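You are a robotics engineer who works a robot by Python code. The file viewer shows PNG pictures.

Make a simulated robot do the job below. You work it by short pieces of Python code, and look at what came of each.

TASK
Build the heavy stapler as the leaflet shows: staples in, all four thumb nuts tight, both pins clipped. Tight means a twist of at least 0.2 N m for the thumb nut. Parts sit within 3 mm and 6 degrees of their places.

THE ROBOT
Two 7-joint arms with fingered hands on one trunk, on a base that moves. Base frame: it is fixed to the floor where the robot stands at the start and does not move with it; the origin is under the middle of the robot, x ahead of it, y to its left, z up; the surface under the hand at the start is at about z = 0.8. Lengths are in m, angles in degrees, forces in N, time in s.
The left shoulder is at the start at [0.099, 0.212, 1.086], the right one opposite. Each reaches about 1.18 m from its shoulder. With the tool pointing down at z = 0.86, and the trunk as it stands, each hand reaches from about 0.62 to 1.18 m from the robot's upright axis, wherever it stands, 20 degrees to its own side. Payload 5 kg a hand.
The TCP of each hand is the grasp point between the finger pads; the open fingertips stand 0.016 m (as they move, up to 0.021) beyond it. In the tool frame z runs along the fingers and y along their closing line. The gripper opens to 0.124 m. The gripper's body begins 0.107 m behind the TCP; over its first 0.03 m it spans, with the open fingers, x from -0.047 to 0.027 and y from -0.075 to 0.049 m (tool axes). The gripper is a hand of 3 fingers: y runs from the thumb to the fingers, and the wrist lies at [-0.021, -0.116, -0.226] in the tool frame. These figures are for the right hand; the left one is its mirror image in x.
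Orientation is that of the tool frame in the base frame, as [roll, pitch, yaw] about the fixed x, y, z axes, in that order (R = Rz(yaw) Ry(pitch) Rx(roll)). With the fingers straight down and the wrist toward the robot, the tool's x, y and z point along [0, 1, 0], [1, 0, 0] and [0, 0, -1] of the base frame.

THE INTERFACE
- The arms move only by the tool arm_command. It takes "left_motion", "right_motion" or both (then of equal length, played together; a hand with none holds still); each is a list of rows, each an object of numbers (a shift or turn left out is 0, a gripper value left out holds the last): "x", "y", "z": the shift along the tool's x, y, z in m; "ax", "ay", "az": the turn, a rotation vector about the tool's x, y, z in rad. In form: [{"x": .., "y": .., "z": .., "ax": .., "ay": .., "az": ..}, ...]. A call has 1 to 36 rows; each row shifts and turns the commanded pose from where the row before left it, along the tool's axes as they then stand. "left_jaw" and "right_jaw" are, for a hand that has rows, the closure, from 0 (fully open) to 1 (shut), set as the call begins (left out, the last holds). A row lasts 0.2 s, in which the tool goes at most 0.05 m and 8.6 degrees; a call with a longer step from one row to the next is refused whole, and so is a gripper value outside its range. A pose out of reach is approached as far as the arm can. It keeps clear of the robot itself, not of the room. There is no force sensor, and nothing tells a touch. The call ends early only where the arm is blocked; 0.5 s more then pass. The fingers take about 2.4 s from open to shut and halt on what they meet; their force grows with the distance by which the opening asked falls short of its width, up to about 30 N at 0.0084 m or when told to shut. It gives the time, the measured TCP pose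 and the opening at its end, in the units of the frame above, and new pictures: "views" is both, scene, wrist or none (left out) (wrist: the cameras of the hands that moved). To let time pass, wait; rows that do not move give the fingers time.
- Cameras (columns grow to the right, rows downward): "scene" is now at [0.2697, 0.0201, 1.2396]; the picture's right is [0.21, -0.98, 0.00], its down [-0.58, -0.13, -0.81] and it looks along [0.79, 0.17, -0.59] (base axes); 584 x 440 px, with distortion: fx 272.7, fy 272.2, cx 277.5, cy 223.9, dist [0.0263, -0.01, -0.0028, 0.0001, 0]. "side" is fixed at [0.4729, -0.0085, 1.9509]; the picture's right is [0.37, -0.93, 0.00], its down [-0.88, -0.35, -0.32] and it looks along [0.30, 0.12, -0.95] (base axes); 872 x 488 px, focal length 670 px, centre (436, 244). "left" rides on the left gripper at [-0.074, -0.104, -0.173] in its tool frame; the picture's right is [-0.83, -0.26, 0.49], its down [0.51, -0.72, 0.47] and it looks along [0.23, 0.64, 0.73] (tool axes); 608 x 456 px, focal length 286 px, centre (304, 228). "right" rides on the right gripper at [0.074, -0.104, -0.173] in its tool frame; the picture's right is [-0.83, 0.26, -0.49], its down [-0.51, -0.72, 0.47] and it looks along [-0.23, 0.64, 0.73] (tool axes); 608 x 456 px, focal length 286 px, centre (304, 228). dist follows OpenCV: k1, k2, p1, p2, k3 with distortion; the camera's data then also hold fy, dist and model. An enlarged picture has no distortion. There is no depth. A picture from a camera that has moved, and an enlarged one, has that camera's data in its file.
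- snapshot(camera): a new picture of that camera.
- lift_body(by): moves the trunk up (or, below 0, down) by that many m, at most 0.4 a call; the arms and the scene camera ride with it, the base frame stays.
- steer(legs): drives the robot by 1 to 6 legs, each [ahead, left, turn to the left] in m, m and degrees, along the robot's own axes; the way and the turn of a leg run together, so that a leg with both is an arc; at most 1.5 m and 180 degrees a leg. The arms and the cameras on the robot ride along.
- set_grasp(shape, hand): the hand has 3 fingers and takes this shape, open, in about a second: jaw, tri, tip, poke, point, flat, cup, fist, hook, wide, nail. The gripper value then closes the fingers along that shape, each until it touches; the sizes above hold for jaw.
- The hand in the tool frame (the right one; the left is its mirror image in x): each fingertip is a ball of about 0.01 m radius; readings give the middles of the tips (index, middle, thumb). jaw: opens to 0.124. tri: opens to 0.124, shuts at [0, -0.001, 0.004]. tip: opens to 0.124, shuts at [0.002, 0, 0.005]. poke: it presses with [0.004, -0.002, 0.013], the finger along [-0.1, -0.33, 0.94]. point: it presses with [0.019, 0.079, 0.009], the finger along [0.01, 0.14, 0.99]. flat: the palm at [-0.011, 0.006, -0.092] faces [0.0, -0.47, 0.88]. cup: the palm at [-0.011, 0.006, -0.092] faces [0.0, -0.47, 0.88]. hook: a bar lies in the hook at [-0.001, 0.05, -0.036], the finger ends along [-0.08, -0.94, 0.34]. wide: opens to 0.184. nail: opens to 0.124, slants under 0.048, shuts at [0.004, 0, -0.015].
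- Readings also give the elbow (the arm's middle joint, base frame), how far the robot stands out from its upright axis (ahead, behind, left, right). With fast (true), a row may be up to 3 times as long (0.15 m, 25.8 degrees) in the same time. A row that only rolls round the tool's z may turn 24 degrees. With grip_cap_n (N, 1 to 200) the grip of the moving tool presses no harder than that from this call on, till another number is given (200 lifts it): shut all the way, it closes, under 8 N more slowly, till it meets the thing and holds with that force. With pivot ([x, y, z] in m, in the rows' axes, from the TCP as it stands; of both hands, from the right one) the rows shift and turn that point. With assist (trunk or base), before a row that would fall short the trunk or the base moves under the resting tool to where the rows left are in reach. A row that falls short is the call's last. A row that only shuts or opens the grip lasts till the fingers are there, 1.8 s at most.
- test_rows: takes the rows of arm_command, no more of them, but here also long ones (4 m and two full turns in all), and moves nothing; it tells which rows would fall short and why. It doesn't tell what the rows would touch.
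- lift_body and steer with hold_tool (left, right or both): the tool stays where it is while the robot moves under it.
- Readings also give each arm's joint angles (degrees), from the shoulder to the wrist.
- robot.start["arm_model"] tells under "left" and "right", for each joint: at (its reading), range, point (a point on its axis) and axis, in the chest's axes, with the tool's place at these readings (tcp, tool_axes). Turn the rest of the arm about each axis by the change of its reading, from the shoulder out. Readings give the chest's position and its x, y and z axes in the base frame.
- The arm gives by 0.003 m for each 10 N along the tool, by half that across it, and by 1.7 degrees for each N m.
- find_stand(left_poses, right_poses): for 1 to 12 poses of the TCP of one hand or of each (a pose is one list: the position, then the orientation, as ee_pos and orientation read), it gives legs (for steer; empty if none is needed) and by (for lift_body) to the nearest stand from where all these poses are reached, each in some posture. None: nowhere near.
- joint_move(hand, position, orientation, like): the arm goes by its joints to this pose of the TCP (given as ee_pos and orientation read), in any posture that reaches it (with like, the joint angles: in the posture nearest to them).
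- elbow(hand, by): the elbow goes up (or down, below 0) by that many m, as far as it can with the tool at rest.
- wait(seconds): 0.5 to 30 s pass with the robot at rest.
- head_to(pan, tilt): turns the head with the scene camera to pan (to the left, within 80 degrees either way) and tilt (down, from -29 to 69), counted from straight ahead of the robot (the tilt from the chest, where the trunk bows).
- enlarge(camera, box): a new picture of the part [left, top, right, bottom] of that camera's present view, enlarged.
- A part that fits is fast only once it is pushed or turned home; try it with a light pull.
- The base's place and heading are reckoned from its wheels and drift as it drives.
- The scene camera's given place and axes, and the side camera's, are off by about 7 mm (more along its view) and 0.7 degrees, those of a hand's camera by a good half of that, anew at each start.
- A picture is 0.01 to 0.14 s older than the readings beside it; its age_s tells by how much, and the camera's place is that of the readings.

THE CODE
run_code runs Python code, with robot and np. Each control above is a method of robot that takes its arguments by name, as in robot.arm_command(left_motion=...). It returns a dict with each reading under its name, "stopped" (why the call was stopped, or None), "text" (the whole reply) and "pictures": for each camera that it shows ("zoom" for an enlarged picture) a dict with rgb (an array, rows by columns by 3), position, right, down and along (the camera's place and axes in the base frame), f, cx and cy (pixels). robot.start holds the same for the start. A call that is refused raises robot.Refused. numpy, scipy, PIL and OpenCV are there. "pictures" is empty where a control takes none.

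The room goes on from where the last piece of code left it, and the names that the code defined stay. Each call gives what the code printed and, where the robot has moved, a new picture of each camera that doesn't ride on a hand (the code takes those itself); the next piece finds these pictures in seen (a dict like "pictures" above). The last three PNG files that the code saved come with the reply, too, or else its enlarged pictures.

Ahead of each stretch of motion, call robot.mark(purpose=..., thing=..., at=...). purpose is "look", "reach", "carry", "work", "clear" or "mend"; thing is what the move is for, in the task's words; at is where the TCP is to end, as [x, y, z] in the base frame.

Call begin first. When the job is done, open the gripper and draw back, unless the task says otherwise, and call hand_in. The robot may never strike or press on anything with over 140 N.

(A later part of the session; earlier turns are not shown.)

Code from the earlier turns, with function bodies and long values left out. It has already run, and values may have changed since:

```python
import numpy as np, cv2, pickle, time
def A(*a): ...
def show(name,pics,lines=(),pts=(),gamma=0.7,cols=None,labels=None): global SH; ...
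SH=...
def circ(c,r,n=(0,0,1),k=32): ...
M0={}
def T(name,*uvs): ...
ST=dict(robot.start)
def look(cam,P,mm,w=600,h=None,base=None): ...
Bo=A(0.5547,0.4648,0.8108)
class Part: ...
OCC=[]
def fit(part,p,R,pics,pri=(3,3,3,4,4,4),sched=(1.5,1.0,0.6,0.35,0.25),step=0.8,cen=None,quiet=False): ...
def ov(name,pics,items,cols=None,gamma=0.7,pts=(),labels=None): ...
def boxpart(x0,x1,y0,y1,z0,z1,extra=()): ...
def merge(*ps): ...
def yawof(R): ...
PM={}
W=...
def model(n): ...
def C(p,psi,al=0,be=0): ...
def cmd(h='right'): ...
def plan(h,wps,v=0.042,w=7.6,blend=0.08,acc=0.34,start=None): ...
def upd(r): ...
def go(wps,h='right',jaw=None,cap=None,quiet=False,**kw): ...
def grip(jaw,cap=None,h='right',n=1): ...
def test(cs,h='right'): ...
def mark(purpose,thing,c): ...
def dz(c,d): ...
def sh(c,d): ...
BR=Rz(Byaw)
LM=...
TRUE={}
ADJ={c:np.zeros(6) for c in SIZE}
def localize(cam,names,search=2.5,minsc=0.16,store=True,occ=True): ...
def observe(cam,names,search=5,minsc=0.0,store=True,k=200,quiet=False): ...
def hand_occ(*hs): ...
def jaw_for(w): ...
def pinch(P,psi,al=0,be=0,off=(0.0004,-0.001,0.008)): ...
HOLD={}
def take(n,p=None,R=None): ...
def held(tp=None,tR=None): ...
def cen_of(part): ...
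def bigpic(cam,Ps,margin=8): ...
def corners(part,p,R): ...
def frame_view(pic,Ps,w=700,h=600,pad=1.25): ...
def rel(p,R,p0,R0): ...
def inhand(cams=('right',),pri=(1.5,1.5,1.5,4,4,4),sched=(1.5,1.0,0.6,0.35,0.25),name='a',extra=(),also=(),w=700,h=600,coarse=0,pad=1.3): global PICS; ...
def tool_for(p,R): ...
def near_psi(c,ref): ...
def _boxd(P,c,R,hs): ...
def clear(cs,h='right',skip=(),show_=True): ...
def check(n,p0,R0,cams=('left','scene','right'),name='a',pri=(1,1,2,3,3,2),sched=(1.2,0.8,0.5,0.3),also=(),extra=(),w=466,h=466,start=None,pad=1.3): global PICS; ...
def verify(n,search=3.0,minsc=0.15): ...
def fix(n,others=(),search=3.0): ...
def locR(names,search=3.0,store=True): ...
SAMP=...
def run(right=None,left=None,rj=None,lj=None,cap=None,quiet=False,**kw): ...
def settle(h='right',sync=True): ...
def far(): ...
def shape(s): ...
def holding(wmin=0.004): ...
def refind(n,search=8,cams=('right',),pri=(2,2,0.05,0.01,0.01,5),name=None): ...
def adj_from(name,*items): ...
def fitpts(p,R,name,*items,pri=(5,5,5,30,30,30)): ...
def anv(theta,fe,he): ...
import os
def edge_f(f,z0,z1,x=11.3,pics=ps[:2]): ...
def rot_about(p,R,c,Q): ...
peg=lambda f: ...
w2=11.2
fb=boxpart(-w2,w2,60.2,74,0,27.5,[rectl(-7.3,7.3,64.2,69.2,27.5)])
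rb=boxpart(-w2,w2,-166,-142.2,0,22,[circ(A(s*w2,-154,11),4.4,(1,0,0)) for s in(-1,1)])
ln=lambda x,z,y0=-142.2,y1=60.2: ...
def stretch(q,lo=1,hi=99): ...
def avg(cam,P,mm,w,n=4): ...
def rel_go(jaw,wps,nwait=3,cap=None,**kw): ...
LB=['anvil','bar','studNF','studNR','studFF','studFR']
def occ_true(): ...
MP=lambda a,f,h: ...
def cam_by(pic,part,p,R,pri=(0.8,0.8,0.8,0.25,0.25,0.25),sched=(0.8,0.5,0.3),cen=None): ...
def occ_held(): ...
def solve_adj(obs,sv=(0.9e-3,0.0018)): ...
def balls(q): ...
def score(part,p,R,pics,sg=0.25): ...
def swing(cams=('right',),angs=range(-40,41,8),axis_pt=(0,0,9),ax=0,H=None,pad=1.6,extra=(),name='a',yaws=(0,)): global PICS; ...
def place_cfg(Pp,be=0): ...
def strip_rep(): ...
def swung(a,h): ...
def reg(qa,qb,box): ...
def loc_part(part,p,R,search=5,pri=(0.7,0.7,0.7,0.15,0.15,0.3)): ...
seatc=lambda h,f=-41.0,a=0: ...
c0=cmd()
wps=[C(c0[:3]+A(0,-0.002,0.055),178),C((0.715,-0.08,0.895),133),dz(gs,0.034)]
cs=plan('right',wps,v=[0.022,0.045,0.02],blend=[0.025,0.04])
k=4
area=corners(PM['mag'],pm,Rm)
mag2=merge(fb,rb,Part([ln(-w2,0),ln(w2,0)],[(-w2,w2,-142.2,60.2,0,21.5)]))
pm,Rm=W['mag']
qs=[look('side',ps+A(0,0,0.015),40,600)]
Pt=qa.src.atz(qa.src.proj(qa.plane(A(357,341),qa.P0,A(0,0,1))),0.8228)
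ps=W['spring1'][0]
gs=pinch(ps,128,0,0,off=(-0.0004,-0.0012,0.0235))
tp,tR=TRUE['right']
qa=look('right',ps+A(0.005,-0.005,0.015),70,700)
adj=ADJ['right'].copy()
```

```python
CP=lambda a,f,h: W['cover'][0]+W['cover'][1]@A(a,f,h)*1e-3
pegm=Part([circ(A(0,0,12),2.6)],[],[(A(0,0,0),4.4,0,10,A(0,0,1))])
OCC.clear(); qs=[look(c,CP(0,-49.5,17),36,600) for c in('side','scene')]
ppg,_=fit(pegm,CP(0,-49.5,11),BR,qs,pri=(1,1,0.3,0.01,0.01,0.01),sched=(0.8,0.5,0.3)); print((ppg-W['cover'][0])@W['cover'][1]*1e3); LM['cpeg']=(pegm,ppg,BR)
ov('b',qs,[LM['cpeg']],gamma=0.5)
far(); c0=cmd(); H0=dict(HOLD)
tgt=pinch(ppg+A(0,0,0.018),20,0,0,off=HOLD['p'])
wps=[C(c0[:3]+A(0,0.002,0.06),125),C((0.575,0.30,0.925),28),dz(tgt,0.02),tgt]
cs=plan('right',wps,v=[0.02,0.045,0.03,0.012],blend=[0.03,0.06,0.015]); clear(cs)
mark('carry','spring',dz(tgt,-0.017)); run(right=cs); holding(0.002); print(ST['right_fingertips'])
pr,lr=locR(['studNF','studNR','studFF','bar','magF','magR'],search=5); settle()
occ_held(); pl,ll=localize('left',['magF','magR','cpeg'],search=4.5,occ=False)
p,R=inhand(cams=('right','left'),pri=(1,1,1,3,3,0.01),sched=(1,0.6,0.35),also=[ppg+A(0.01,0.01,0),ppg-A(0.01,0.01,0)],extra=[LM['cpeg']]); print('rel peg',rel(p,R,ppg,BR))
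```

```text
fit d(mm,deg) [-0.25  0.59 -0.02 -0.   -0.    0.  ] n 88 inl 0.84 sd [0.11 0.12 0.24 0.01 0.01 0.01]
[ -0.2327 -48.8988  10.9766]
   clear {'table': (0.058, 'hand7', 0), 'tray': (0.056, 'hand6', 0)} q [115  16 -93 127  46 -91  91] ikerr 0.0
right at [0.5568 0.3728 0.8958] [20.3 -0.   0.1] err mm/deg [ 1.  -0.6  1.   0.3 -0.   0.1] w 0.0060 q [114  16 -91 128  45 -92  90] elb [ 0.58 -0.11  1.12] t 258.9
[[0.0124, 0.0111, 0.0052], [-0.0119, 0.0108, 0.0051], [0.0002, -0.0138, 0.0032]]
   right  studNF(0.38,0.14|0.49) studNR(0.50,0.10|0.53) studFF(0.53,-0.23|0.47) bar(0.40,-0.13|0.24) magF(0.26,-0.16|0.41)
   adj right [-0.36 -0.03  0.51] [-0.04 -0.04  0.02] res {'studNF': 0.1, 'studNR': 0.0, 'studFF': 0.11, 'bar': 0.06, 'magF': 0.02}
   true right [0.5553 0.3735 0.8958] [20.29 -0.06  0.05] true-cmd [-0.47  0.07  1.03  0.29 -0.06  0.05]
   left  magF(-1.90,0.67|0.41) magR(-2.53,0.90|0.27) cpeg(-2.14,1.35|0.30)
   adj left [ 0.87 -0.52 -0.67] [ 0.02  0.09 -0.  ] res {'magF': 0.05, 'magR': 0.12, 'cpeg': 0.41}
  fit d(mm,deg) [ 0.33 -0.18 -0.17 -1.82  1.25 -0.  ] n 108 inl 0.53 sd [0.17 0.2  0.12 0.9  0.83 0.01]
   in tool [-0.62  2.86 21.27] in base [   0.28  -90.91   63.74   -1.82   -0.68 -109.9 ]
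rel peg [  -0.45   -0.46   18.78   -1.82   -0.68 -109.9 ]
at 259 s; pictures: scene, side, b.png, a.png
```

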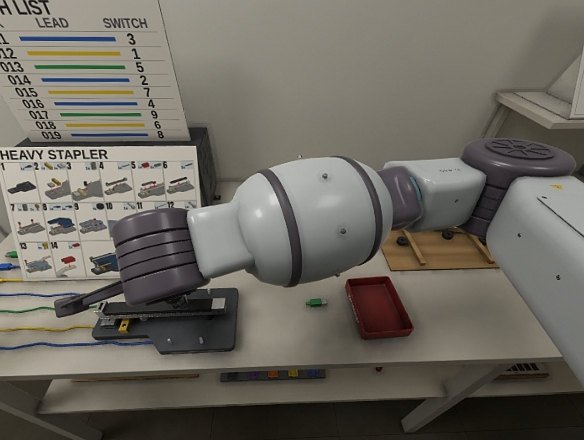

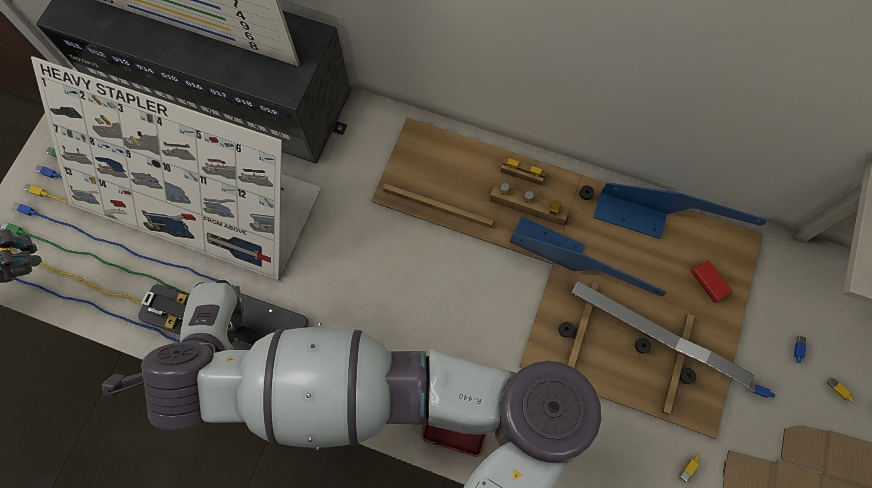

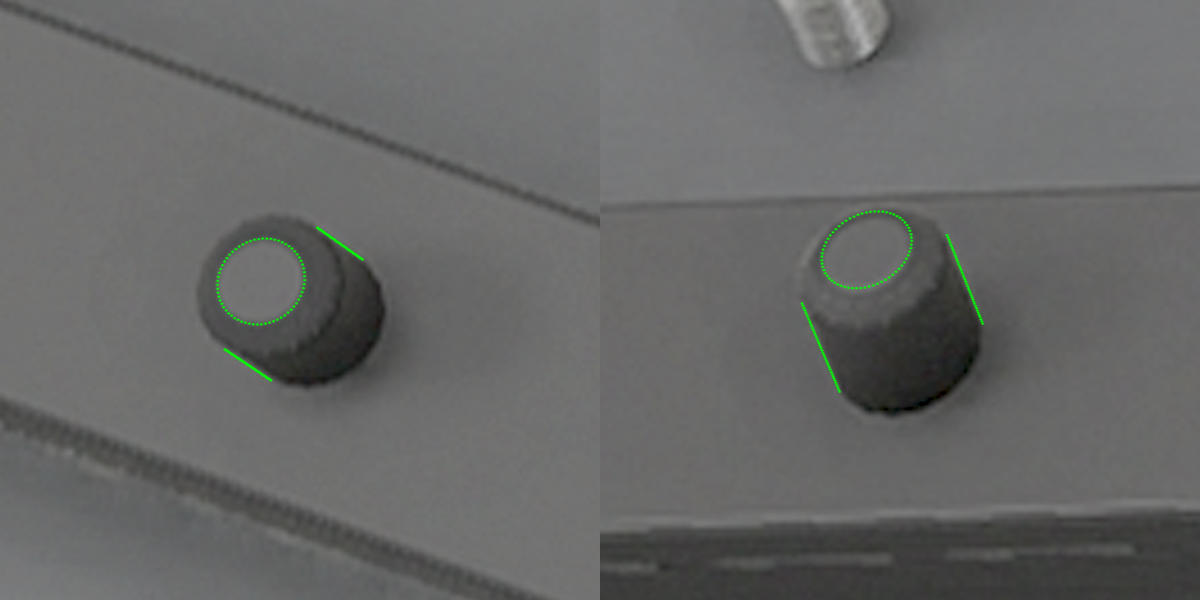

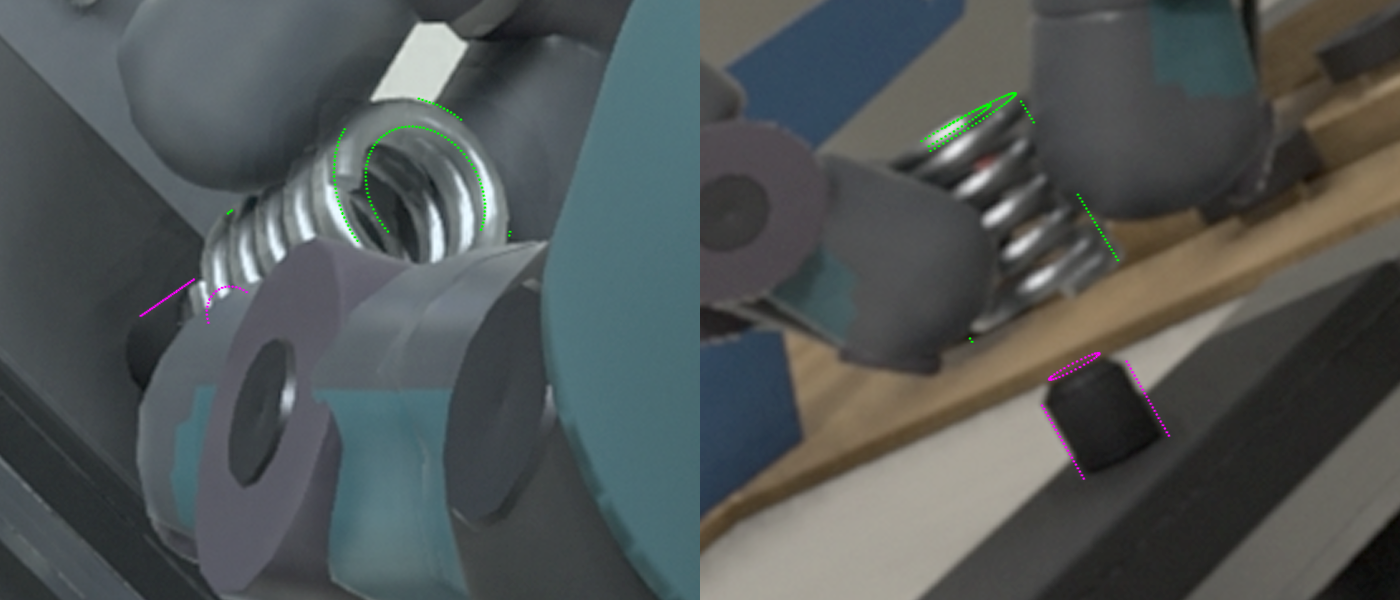

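```python
c=cmd(); t1=sh(c,BR@A(0.6,0.5,-4.5)*1e-3); t2=dz(t1,-0.0125)
go([t1,t2],v=0.004,blend=0.002); print(ST['right_fingertips'])
pr,lr=locR(['studNF','studNR','studFF','bar','magF'],search=5); settle(sync=False)
p,R=inhand(cams=('right','left'),pri=(1,1,1,3,3,0.01),sched=(1,0.6,0.35),also=[ppg+A(0.01,0.01,0),ppg-A(0.01,0.01,0)],extra=[LM['cpeg']]); print('rel peg',rel(p,R,ppg,BR))
```

```text
right at [0.5569 0.373  0.876 ] [20.3 -0.   0.1] err mm/deg [ 1.  -1.1 -2.8  0.   0.   0. ] w 0.0061 q [113  16 -93 127  44 -91  90] elb [ 0.58 -0.11  1.11] t 260.3
[[0.0124, 0.0111, 0.0052], [-0.0119, 0.0108, 0.0051], [0.0002, -0.0138, 0.0032]]
   right  studNF(0.98,1.37|0.48) studNR(1.23,1.39|0.60) studFF(1.12,0.86|0.35) bar(0.86,0.97|0.25) magF(0.87,0.69|0.41)
   adj right [-1.2  -0.79  0.84] [ 0.03 -0.01  0.03] res {'studNF': 0.14, 'studNR': 0.05, 'studFF': 0.14, 'bar': 0.06, 'magF': 0.11}
   true right [0.5558 0.3736 0.8778] [20.37 -0.04  0.12] true-cmd [-0.15 -0.45 -1.05  0.08  0.02  0.07]
  fit d(mm,deg) [ 0.17  0.14 -0.24  0.26  0.34 -0.  ] n 109 inl 0.62 sd [0.17 0.24 0.11 1.03 0.82 0.01]
   in tool [-0.46  3.02 21.53] in base [   0.82  -90.63   45.43   -1.9    -0.12 -109.81]
rel peg [   0.08   -0.18    0.47   -1.9    -0.12 -109.81]
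at 260 s; pictures: scene, side, a.png
```

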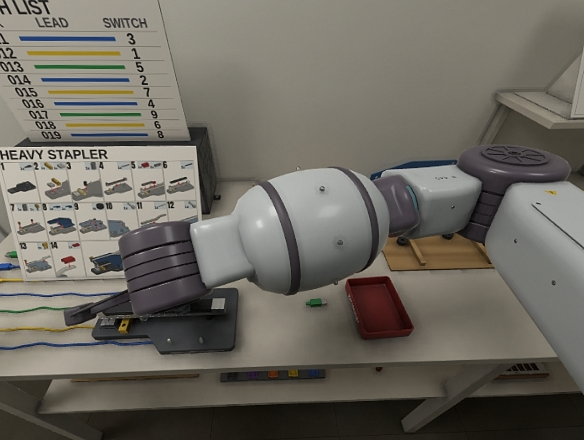

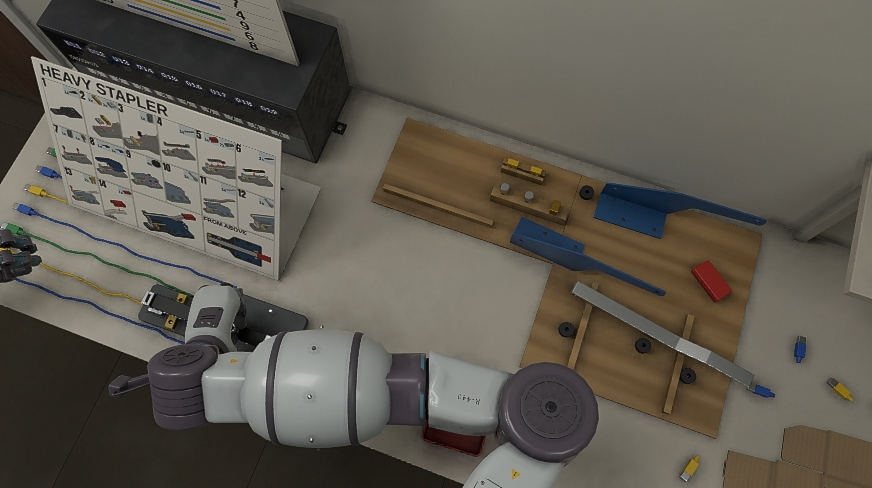

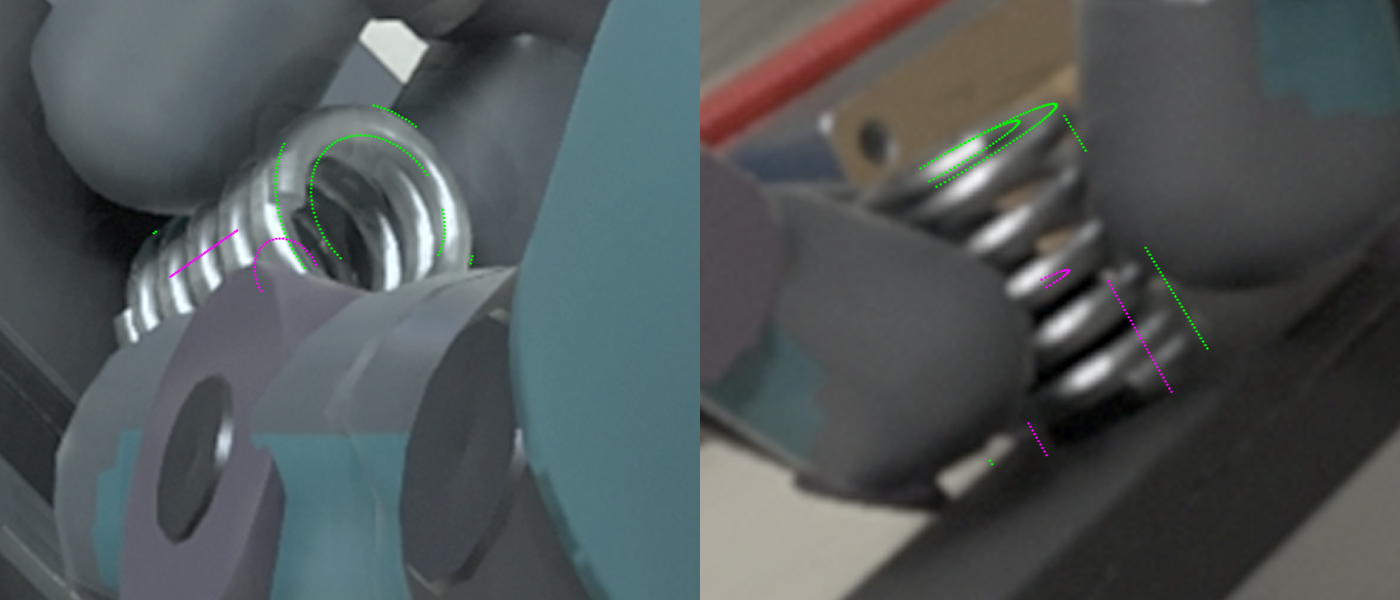

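```python
OCC.clear()
head=boxpart(-10.5,10.5,-6.8,6.8,0,17.5); pd=A(0.9672,-0.0468,0.8298)
qs=[look('side',pd+A(0,0,0.008),45,500),M0['scene'].around(pd+A(0,0,0.008),45,500)]
pd,Rd=fit(head,pd,1.0,qs,pri=(1.5,1.5,1,0.01,0.01,3)); print(pd,yawof(Rd)); ov('b',qs,[(head,pd,Rd)])
PM['driver']=head; W['driver']=(pd,Rd); LM['driver']=(head,pd,Rd)
c0=cmd(); mark('clear','spring',dz(c0,0.04)); HOLD.clear()
run(right=[dz(c0,0.0005)]*3,rj=jaw_for(0.03)); far(); c0=cmd()
gd=pinch(pd+A(0,0,0.0095),yawof(Rd),0,0,off=(-0.0003,0,0.0048)); print(gd)
wps=[C(c0[:3]+A(0,-0.002,0.045),19),C((0.94,-0.035,0.94),3),dz(gd,0.03)]
cs=plan('right',wps,v=[0.022,0.045,0.02],blend=[0.022,0.04]); clear(cs+[gd])
mark('reach','driver',gd); run(right=cs,rj=jaw_for(0.033)); print(ST['right_fingertips'])
pr,lr=locR(['driver'],search=5,store=False); settle(); occ_true()
ov('a',[look('right',pd+A(0,0,0.015),120,700)],[LM['driver'],LM['pin2'],LM['nutA']])
OCC.clear(); localize('scene',LB[1:],store=False,occ=False); localize('side',LB[1:],store=False,occ=False)
qs=[look(c,ppg+A(0,0,0.012),45,500) for c in('side','scene')]+[look('left',ppg+A(0,0,0.012),45,500)]
W['spring1']=fit(PM['spring'],ppg,BR,qs,pri=(1,1,1,0.01,0.01,0.01),sched=(0.8,0.5,0.3)); LM.pop('cpeg'); ov('c',qs,[(PM['spring'],*W['spring1'])])
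```

```text
fit d(mm,deg) [-0.59 -0.09  0.45 -0.   -0.   -0.96] n 372 inl 0.60 sd [0.15 0.05 0.17 0.01 0.01 0.33]
[ 0.9666 -0.0469  0.8302] 0.03953159826532495
right at [0.5574 0.3731 0.8763] [20.3 -0.   0.1] err mm/deg [ 1.5 -1.  -3.   0.   0.   0. ] w 0.0308 q [113  16 -93 127  44 -91  90] elb [ 0.58 -0.11  1.11] t 262.0
[ 0.9666 -0.0466  0.8445  0.0395  0.      0.    ]
   clear {'wall': (0.072, 'hand6', 21), 'table': (0.075, 'hand7', 21), 'nearframe': (0.019, 'hand5', 21), 'farframe': (0.058, 'hand6', 21)} q [112  43 -88  82  57 -57  48] ikerr 0.0
right at [ 0.9664 -0.0488  0.8762] [ 0.1 -0.   0.2] err mm/deg [-0.2 -2.2  1.6  0.1 -0.   0.2] w 0.0340 q [113  44 -87  82  59 -59  47] elb [ 0.48 -0.32  1.13] t 266.7
[[0.0125, 0.0273, 0.0044], [-0.0122, 0.0269, 0.0047], [0.0, -0.0285, 0.0042]]
   right  driver(1.11,-0.58|0.33)
   adj right [-0.88  0.43 -0.14] [-0.03 -0.05  0.01] res {'driver': 0.02}
   true right [ 0.9656 -0.0484  0.8759] [ 0.03 -0.07  0.08] true-cmd [-1.   -1.8   1.34 -0.01 -0.07  0.08]
   scene  bar(-0.01,-0.19|0.27) studNF(-0.17,0.08|0.41) studNR(-0.08,0.01|0.44) studFF(0.03,-0.40|0.40) studFR(0.02,-0.41|0.45)
   adj scene [ 0.28 -0.16  1.02] [-0.06 -0.05 -0.01] res {'bar': 0.11, 'studNF': 0.19, 'studNR': 0.09, 'studFF': 0.14, 'studFR': 0.16}
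   side  bar(-0.22,-0.18|0.40) studNF(-0.20,0.26|0.41) studNR(-0.09,0.30|0.48) studFF(0.07,-0.14|0.44) studFR(0.14,-0.11|0.53)
   adj side [-0.55  0.07  1.55] [ 0.01  0.   -0.05] res {'bar': 0.09, 'studNF': 0.21, 'studNR': 0.17, 'studFF': 0.11, 'studFR': 0.15}
  fit d(mm,deg) [-0.15 -0.06  0.24  0.    0.   -0.  ] n 431 inl 0.61 sd [0.05 0.06 0.07 0.01 0.01 0.01]
at 267 s; pictures: scene, side, b.png, a.png, c.png
```

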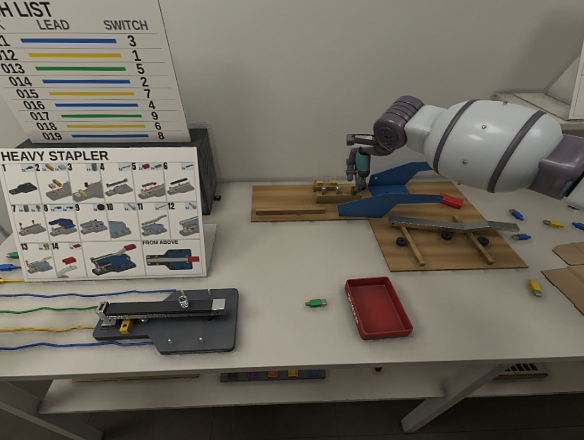

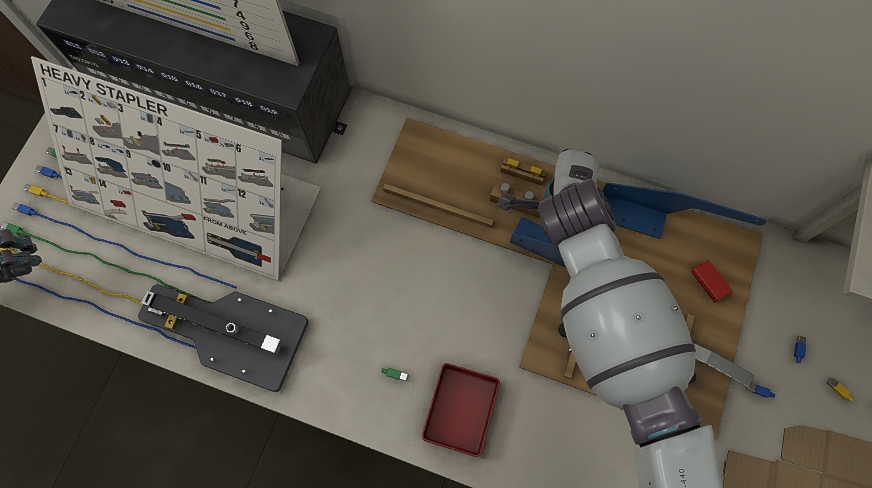

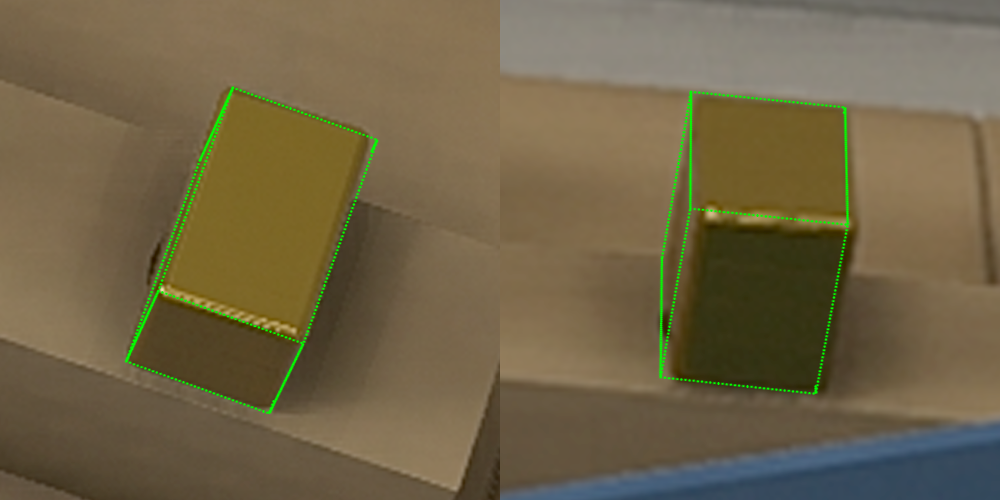

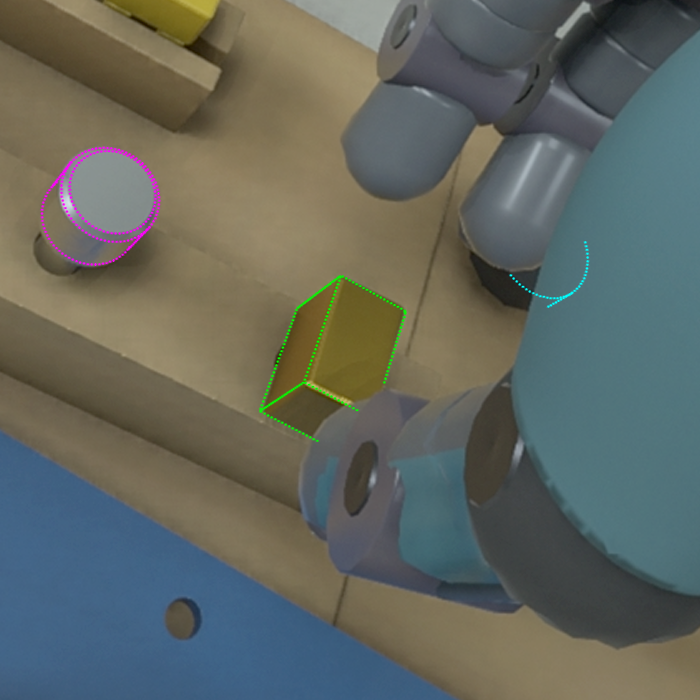

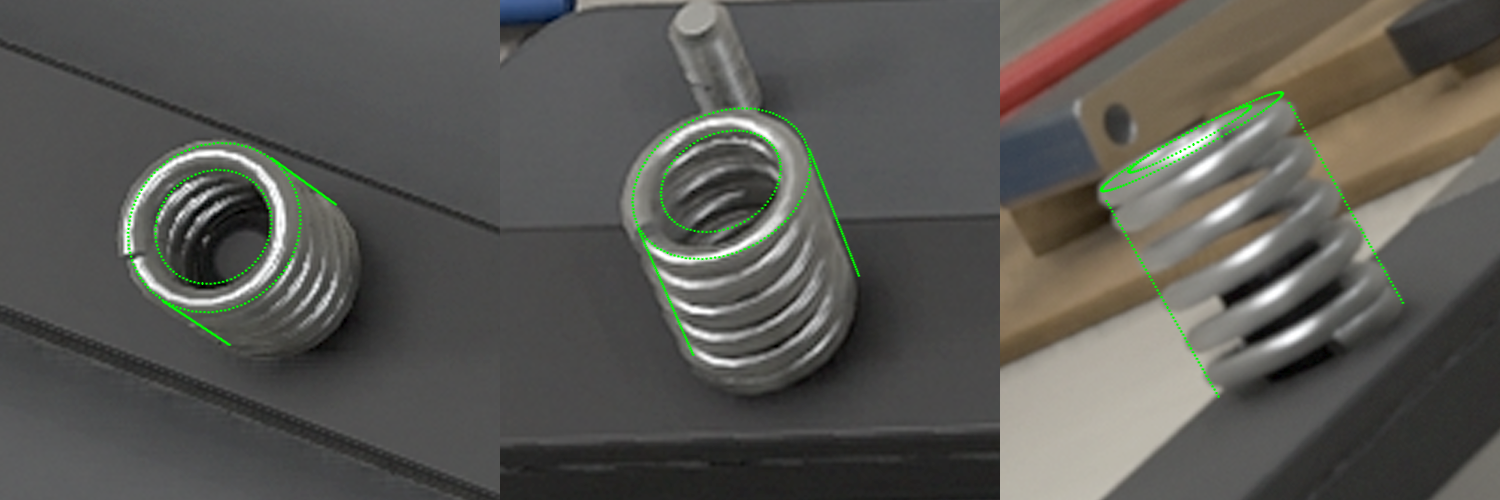

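```python
gd=pinch(pd+A(0,0,0.0112),0.3,0,0,off=(-0.0002,-0.001,0.0048))
go([dz(gd,0.016),gd],v=[0.012,0.008],blend=0.004)
pr,lr=locR(['driver'],search=5,store=False); settle(sync=False); tp,tR=TRUE['right']; print((pd-tp)@tR*1e3); adj=ADJ['right'].copy()
grip(1.0,cap=10); holding(0.008); ADJ['right']=adj; settle(sync=False); take('driver')
p,R=inhand(cams=('right',),pri=(2,2,0.3,2,2,4),pad=2,name='b',coarse=3); H0=dict(HOLD)
c=cmd(); mark('carry','driver',C(MP(0,66.7,45),0)); go([dz(c,0.045)],v=0.012); holding(0.008)
settle(sync=False); p,R=inhand(cams=('right',),pri=(1,1,0.5,3,3,3),pad=2,name='b'); print(rel(HOLD['p'],HOLD['R'],H0['p'],H0['R']))
OCC.clear(); ov('a',[look(c,p-A(0,0,0.008),70,466) for c in('right','scene','left')],[(head,p,R)],gamma=0.55); os.remove('c.png')
```

```text
right at [ 0.9669 -0.0457  0.8443] [ 0.1 -0.   0.2] err mm/deg [-0.7  1.  -2.  -0.2 -0.   0.2] w 0.0340 q [111  43 -87  81  57 -57  48] elb [ 0.48 -0.31  1.11] t 267.7
   right  driver(0.40,0.64|0.30)
   adj right [-0.33 -0.51  0.11] [ 0.03 -0.02  0.  ] res {'driver': 0.01}
   true right [ 0.9666 -0.0451  0.8455] [ 0.11 -0.12  0.1 ] true-cmd [-0.97  1.58 -0.75 -0.19 -0.12  0.1 ]
[-1.8136 -0.0011 15.2431]
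right at [ 0.9678 -0.0468  0.8458] [0.1 0.1 0.2] err mm/deg [ 0.2 -0.1 -0.5 -0.2  0.1  0.2] w 0.0174 q [111  43 -87  81  57 -57  48] elb [ 0.48 -0.31  1.12] t 269.0
   tips [[12.5, 15.7, 4.9], [-12.2, 19.1, 4.7], [0.1, -22.2, 4.6]]
   true right [ 0.9674 -0.0455  0.8459] [ 0.07 -0.05  0.15] true-cmd [-0.22  1.14 -0.39 -0.23 -0.05  0.15]
   coarse [ 0.53 -0.64] 0.36
  fit d(mm,deg) [ 0.1  -0.01  0.01 -0.2  -0.4   0.48] n 116 inl 0.83 sd [0.27 0.15 0.29 0.56 1.16 0.62]
   in tool [-1.58  0.06 15.13] in base [ 394.34 -526.18   19.93   -0.21   -0.4    -1.51]
right at [ 0.9684 -0.0476  0.8892] [0.1 0.1 0.2] err mm/deg [ 0.8 -0.9 -2.1 -0.2  0.1  0.2] w 0.0130 q [114  43 -86  82  60 -60  46] elb [ 0.48 -0.32  1.13] t 270.4
   true right [ 0.9671 -0.0475  0.8898] [ 0.11  0.03 -0.  ] true-cmd [-0.51 -0.83 -1.44 -0.19  0.03 -0.  ]
  fit d(mm,deg) [ 1.46  0.31  0.26  0.14 -0.49 -2.79] n 57 inl 0.21 sd [0.56 0.27 0.46 1.3  2.87 2.32]
   in tool [-1.26  1.5  14.87] in base [ 395.45 -527.9    64.14   -0.24   -0.96   -4.27]
[ 1.45  0.31  0.25  0.12 -0.48 -2.8 ]
at 270 s; pictures: scene, side, b.png, a.png
```

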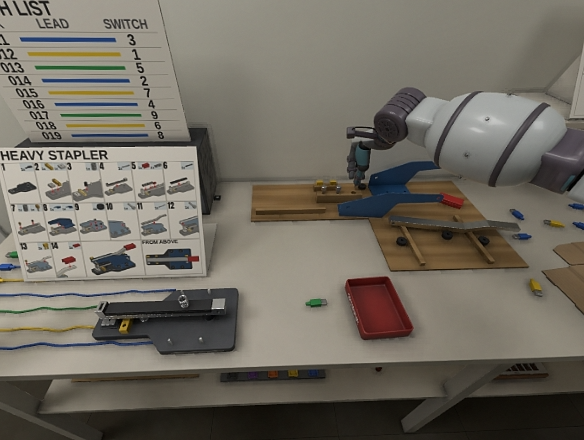

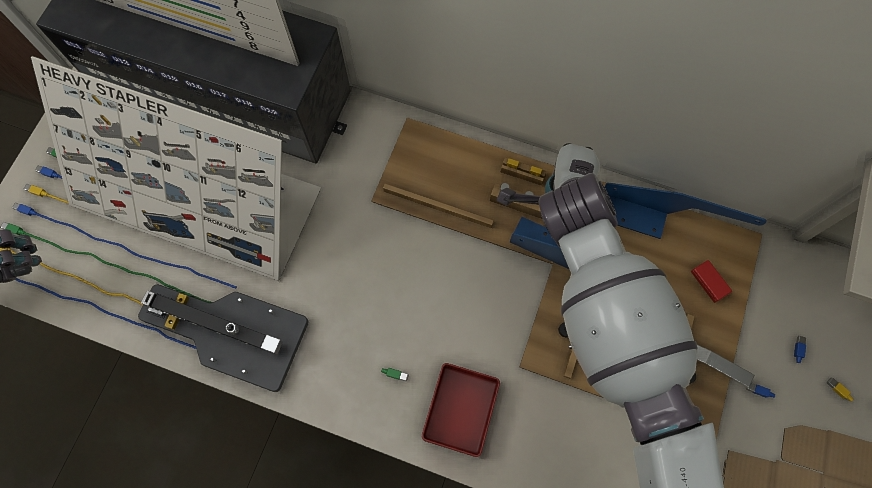

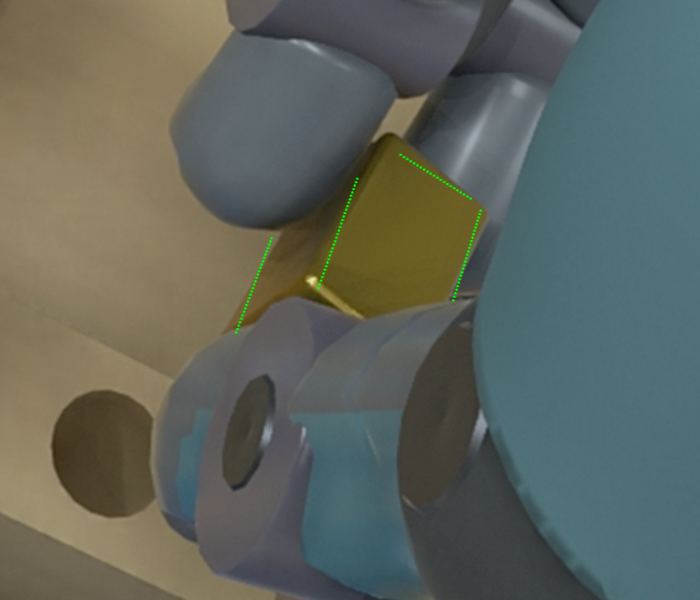

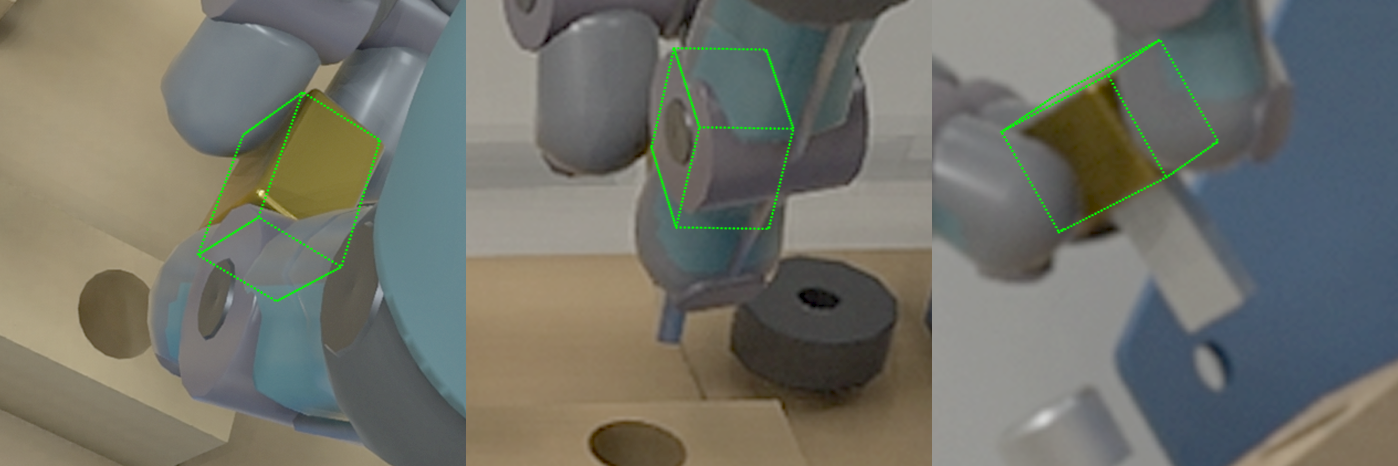

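```python
print(ST['right_fingertips']); tp,tR=TRUE['right']
for nm,v in {'top NL':((258,190),(1101,80)),'tip near-front':((657,343),(1245,297)),'tip near-rear':((681,343),(1253,290))}.items():
    X=T('a',*v); print(nm,np.round((X-tp)@tR*1e3,1))
occ_true(); qs=[SH['a'][0][0],SH['a'][2][0]]
p1,R1=fitpts(p,R,'a',((314,89),(10.5,6.8,17.5)),((381,143),(10.5,-6.8,17.5)),((258,190),(-10.5,6.8,17.5)),((1101,80),(-10.5,6.8,17.5)),((657,343),(-6,1.5,-25)),((681,343),(-6,-1.5,-25)),((1245,297),(-6,1.5,-25)),((1192,333),(6,1.5,-25)))
print(rel(p1,R1,*W['driver']))
blade=boxpart(-6,6,-1.5,1.5,-25,0); drv=merge(head,blade); OCC.clear()
ov('b',[s[0] for s in SH['a']],[(drv,p1,R1)],gamma=0.55)
```

```text
[[0.0119, 0.0126, 0.0038], [-0.0119, 0.0182, 0.0051], [0.0024, -0.017, 0.0044]]
  tri [ 0.9605 -0.0408  0.8924] [1.23, 1.23]
top NL [ 6.7 -6.6 -2.6]
  tri [ 0.9585 -0.0429  0.8536] [0.35, 0.35]
tip near-front [ 4.6 -8.6 36.2]
  tri [ 0.9592 -0.0466  0.8535] [0.06, 0.06]
tip near-rear [ 0.9 -7.9 36.3]
   res mm [0.72 0.45 0.12 3.98 0.66 0.7  0.61 0.06]
[  0.38  -0.05  47.15   1.23   4.87 -10.57]
at 270 s; pictures: b.png
```

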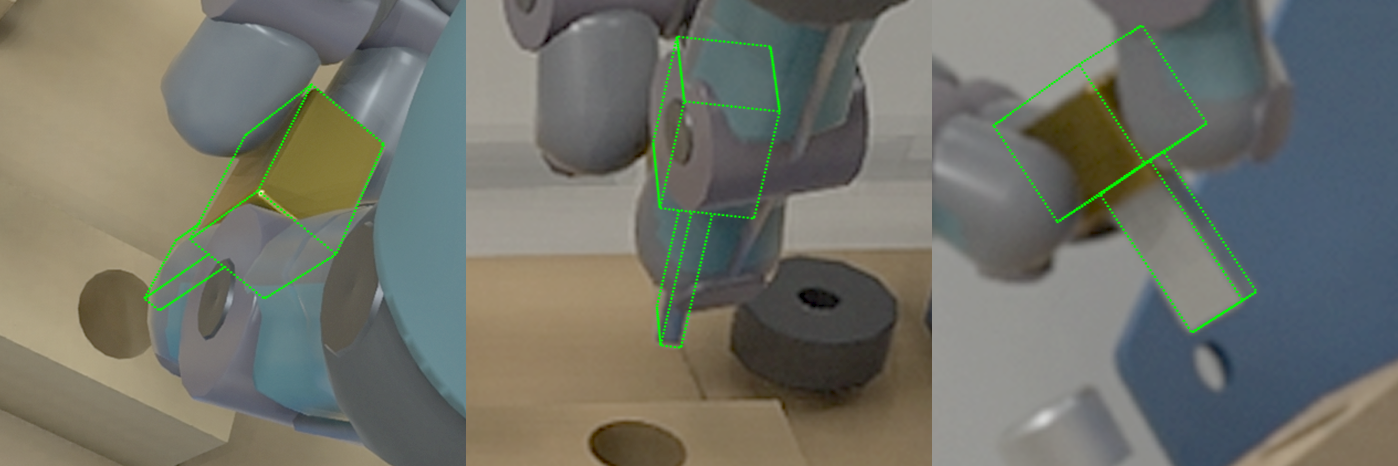

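```python
blade=boxpart(-6,6,-1.7,1.7,-21.5,0); PM['driver']=merge(head,blade)
take('driver',p1-R1@A(0,0,0.003),R1); H0=dict(HOLD)
far(); c0=cmd()
tgt=near_psi(tool_for(MP(0,66.7,27.5+21.5+8),Rm),0); print(tgt)
wps=[C((0.945,-0.03,0.955),1),C((0.60,0.36,0.955),10,2),dz(tgt,0.025),tgt]
cs=plan('right',wps,v=[0.025,0.045,0.035,0.012],blend=[0.04,0.1,0.02]); clear(cs); test(cs+[dz(tgt,-0.03)])
mark('carry','driver',dz(tgt,-0.029)); run(right=cs,cap=6,rj=1.0); holding(0.006); print(ST['right_fingertips'])
pr,lr=locR(['studNF','studNR','bar','magF','magR'],search=5); settle()
occ_held(); pl,ll=localize('left',['magF','magR'],search=4.5,occ=False)
p,R=inhand(cams=('right','left'),pri=(1.5,1.5,1.5,4,4,4),also=[MP(0,74,20),MP(12,60,20)],extra=[(PM['mag'],pm,Rm)]); print('in mag',rel(p,R,pm,Rm),rel(HOLD['p'],HOLD['R'],H0['p'],H0['R']))
```

```text
[ 0.5521  0.5307  0.9067 12.7161  4.7622 -1.6204]
   clear {'leaflet': (0.078, 'hand6', 13), 'wall': (0.072, 'hand6', 0), 'nearframe': (0.045, 'hand7', 0), 'farframe': (0.076, 'hand6', 0)} q [117  -6 -93 110  44 -99 100] ikerr 0.0
25 rows: every row is in reach
right fingertips at the last pose, as now bent (base frame): [[0.557, 0.545, 0.877], [0.568, 0.523, 0.877], [0.531, 0.529, 0.875]]
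right at [0.5523 0.5307 0.9067] [12.8  4.8 -1.8] err mm/deg [ 0.1 -0.   0.   0.   0.1 -0.2] w 0.0122 q [117  -6 -94 110  44 -99 100] elb [0.58 0.08 1.14] t 275.9
[[0.0118, 0.0129, 0.0046], [-0.0119, 0.0166, 0.0055], [-0.0002, -0.0201, 0.004]]
   right  bar(2.51,-0.31|0.34) magF(2.68,0.28|0.33)
   adj right [-2.1  -0.73 -1.31] [-0.06 -0.08  0.02] res {'bar': 0.19, 'magF': 0.22}
   true right [0.5512 0.5315 0.9051] [12.69  4.71 -1.74] true-cmd [-0.87  0.83 -1.54 -0.02 -0.05 -0.12]
   left  magF(-1.99,1.01|0.38) magR(-1.90,0.82|0.28)
   adj left [ 1.93 -1.11  0.12] [-0.02  0.01  0.01] res {'magF': 0.08, 'magR': 0.05}
  fit d(mm,deg) [ 0.26 -0.79  0.66  0.09 -0.96 -0.84] n 267 inl 0.66 sd [0.17 0.11 0.08 0.42 0.39 0.61]
   in tool [-0.21 -0.12 14.78] in base [ 0.1  66.33 79.61 -0.01 -0.94 -0.89]
in mag [-0.51 66.73 56.12 -0.06 -0.94 -0.87] [ 0.34 -0.79  0.67  0.06 -0.96 -0.84]
at 276 s; pictures: scene, side, a.png
```

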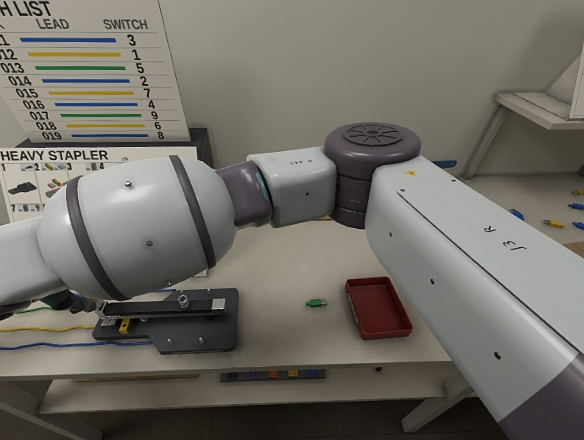

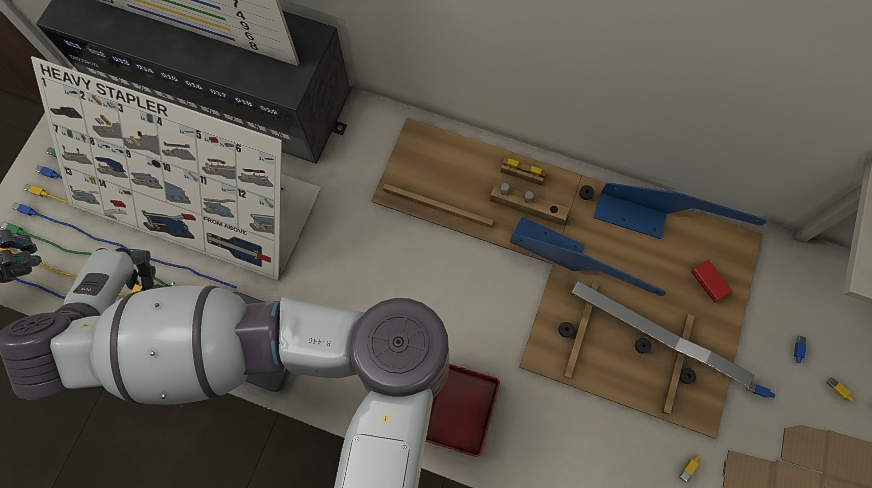

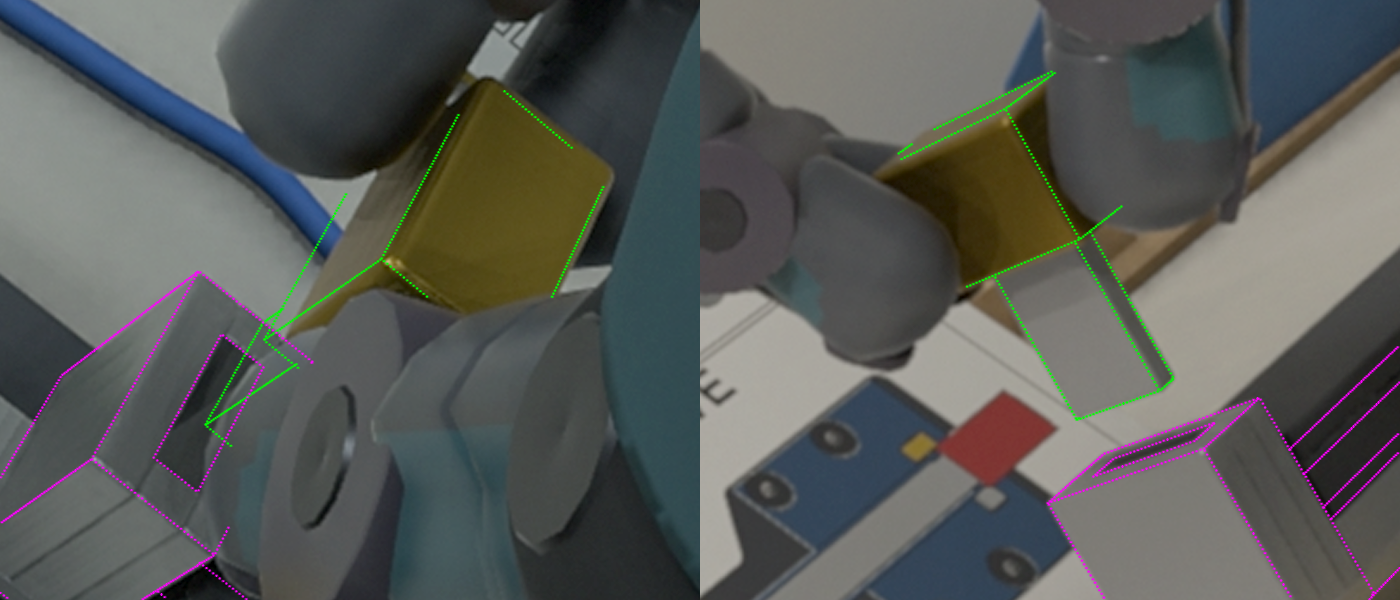

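```python
localize('scene',['studNF','studNR','bar','magR'],store=False,occ=False); OCC.clear()
Pc=MP(0,66.7,46)
qs=[look('right',MP(0,66.7,58),50,600),look('left',Pc+A(0,0,0.005),55,600),look('scene',MP(0,66.7,38),55,600)]
show('a',qs,gamma=0.55); ov('b',qs,[(PM['driver'],p,R),(PM['mag'],pm,Rm)],gamma=0.55)
```

```text
scene  studNF(-0.02,0.19|0.43) studNR(-0.06,0.26|0.64) bar(0.25,-0.01|0.24) magR(-0.27,0.68|0.43)
   adj scene [ 0.4  -0.76 -0.82] [ 0.02 -0.05 -0.1 ] res {'studNF': 0.02, 'studNR': 0.09, 'bar': 0.09, 'magR': 0.27}
at 276 s; pictures: a.png, b.png
```

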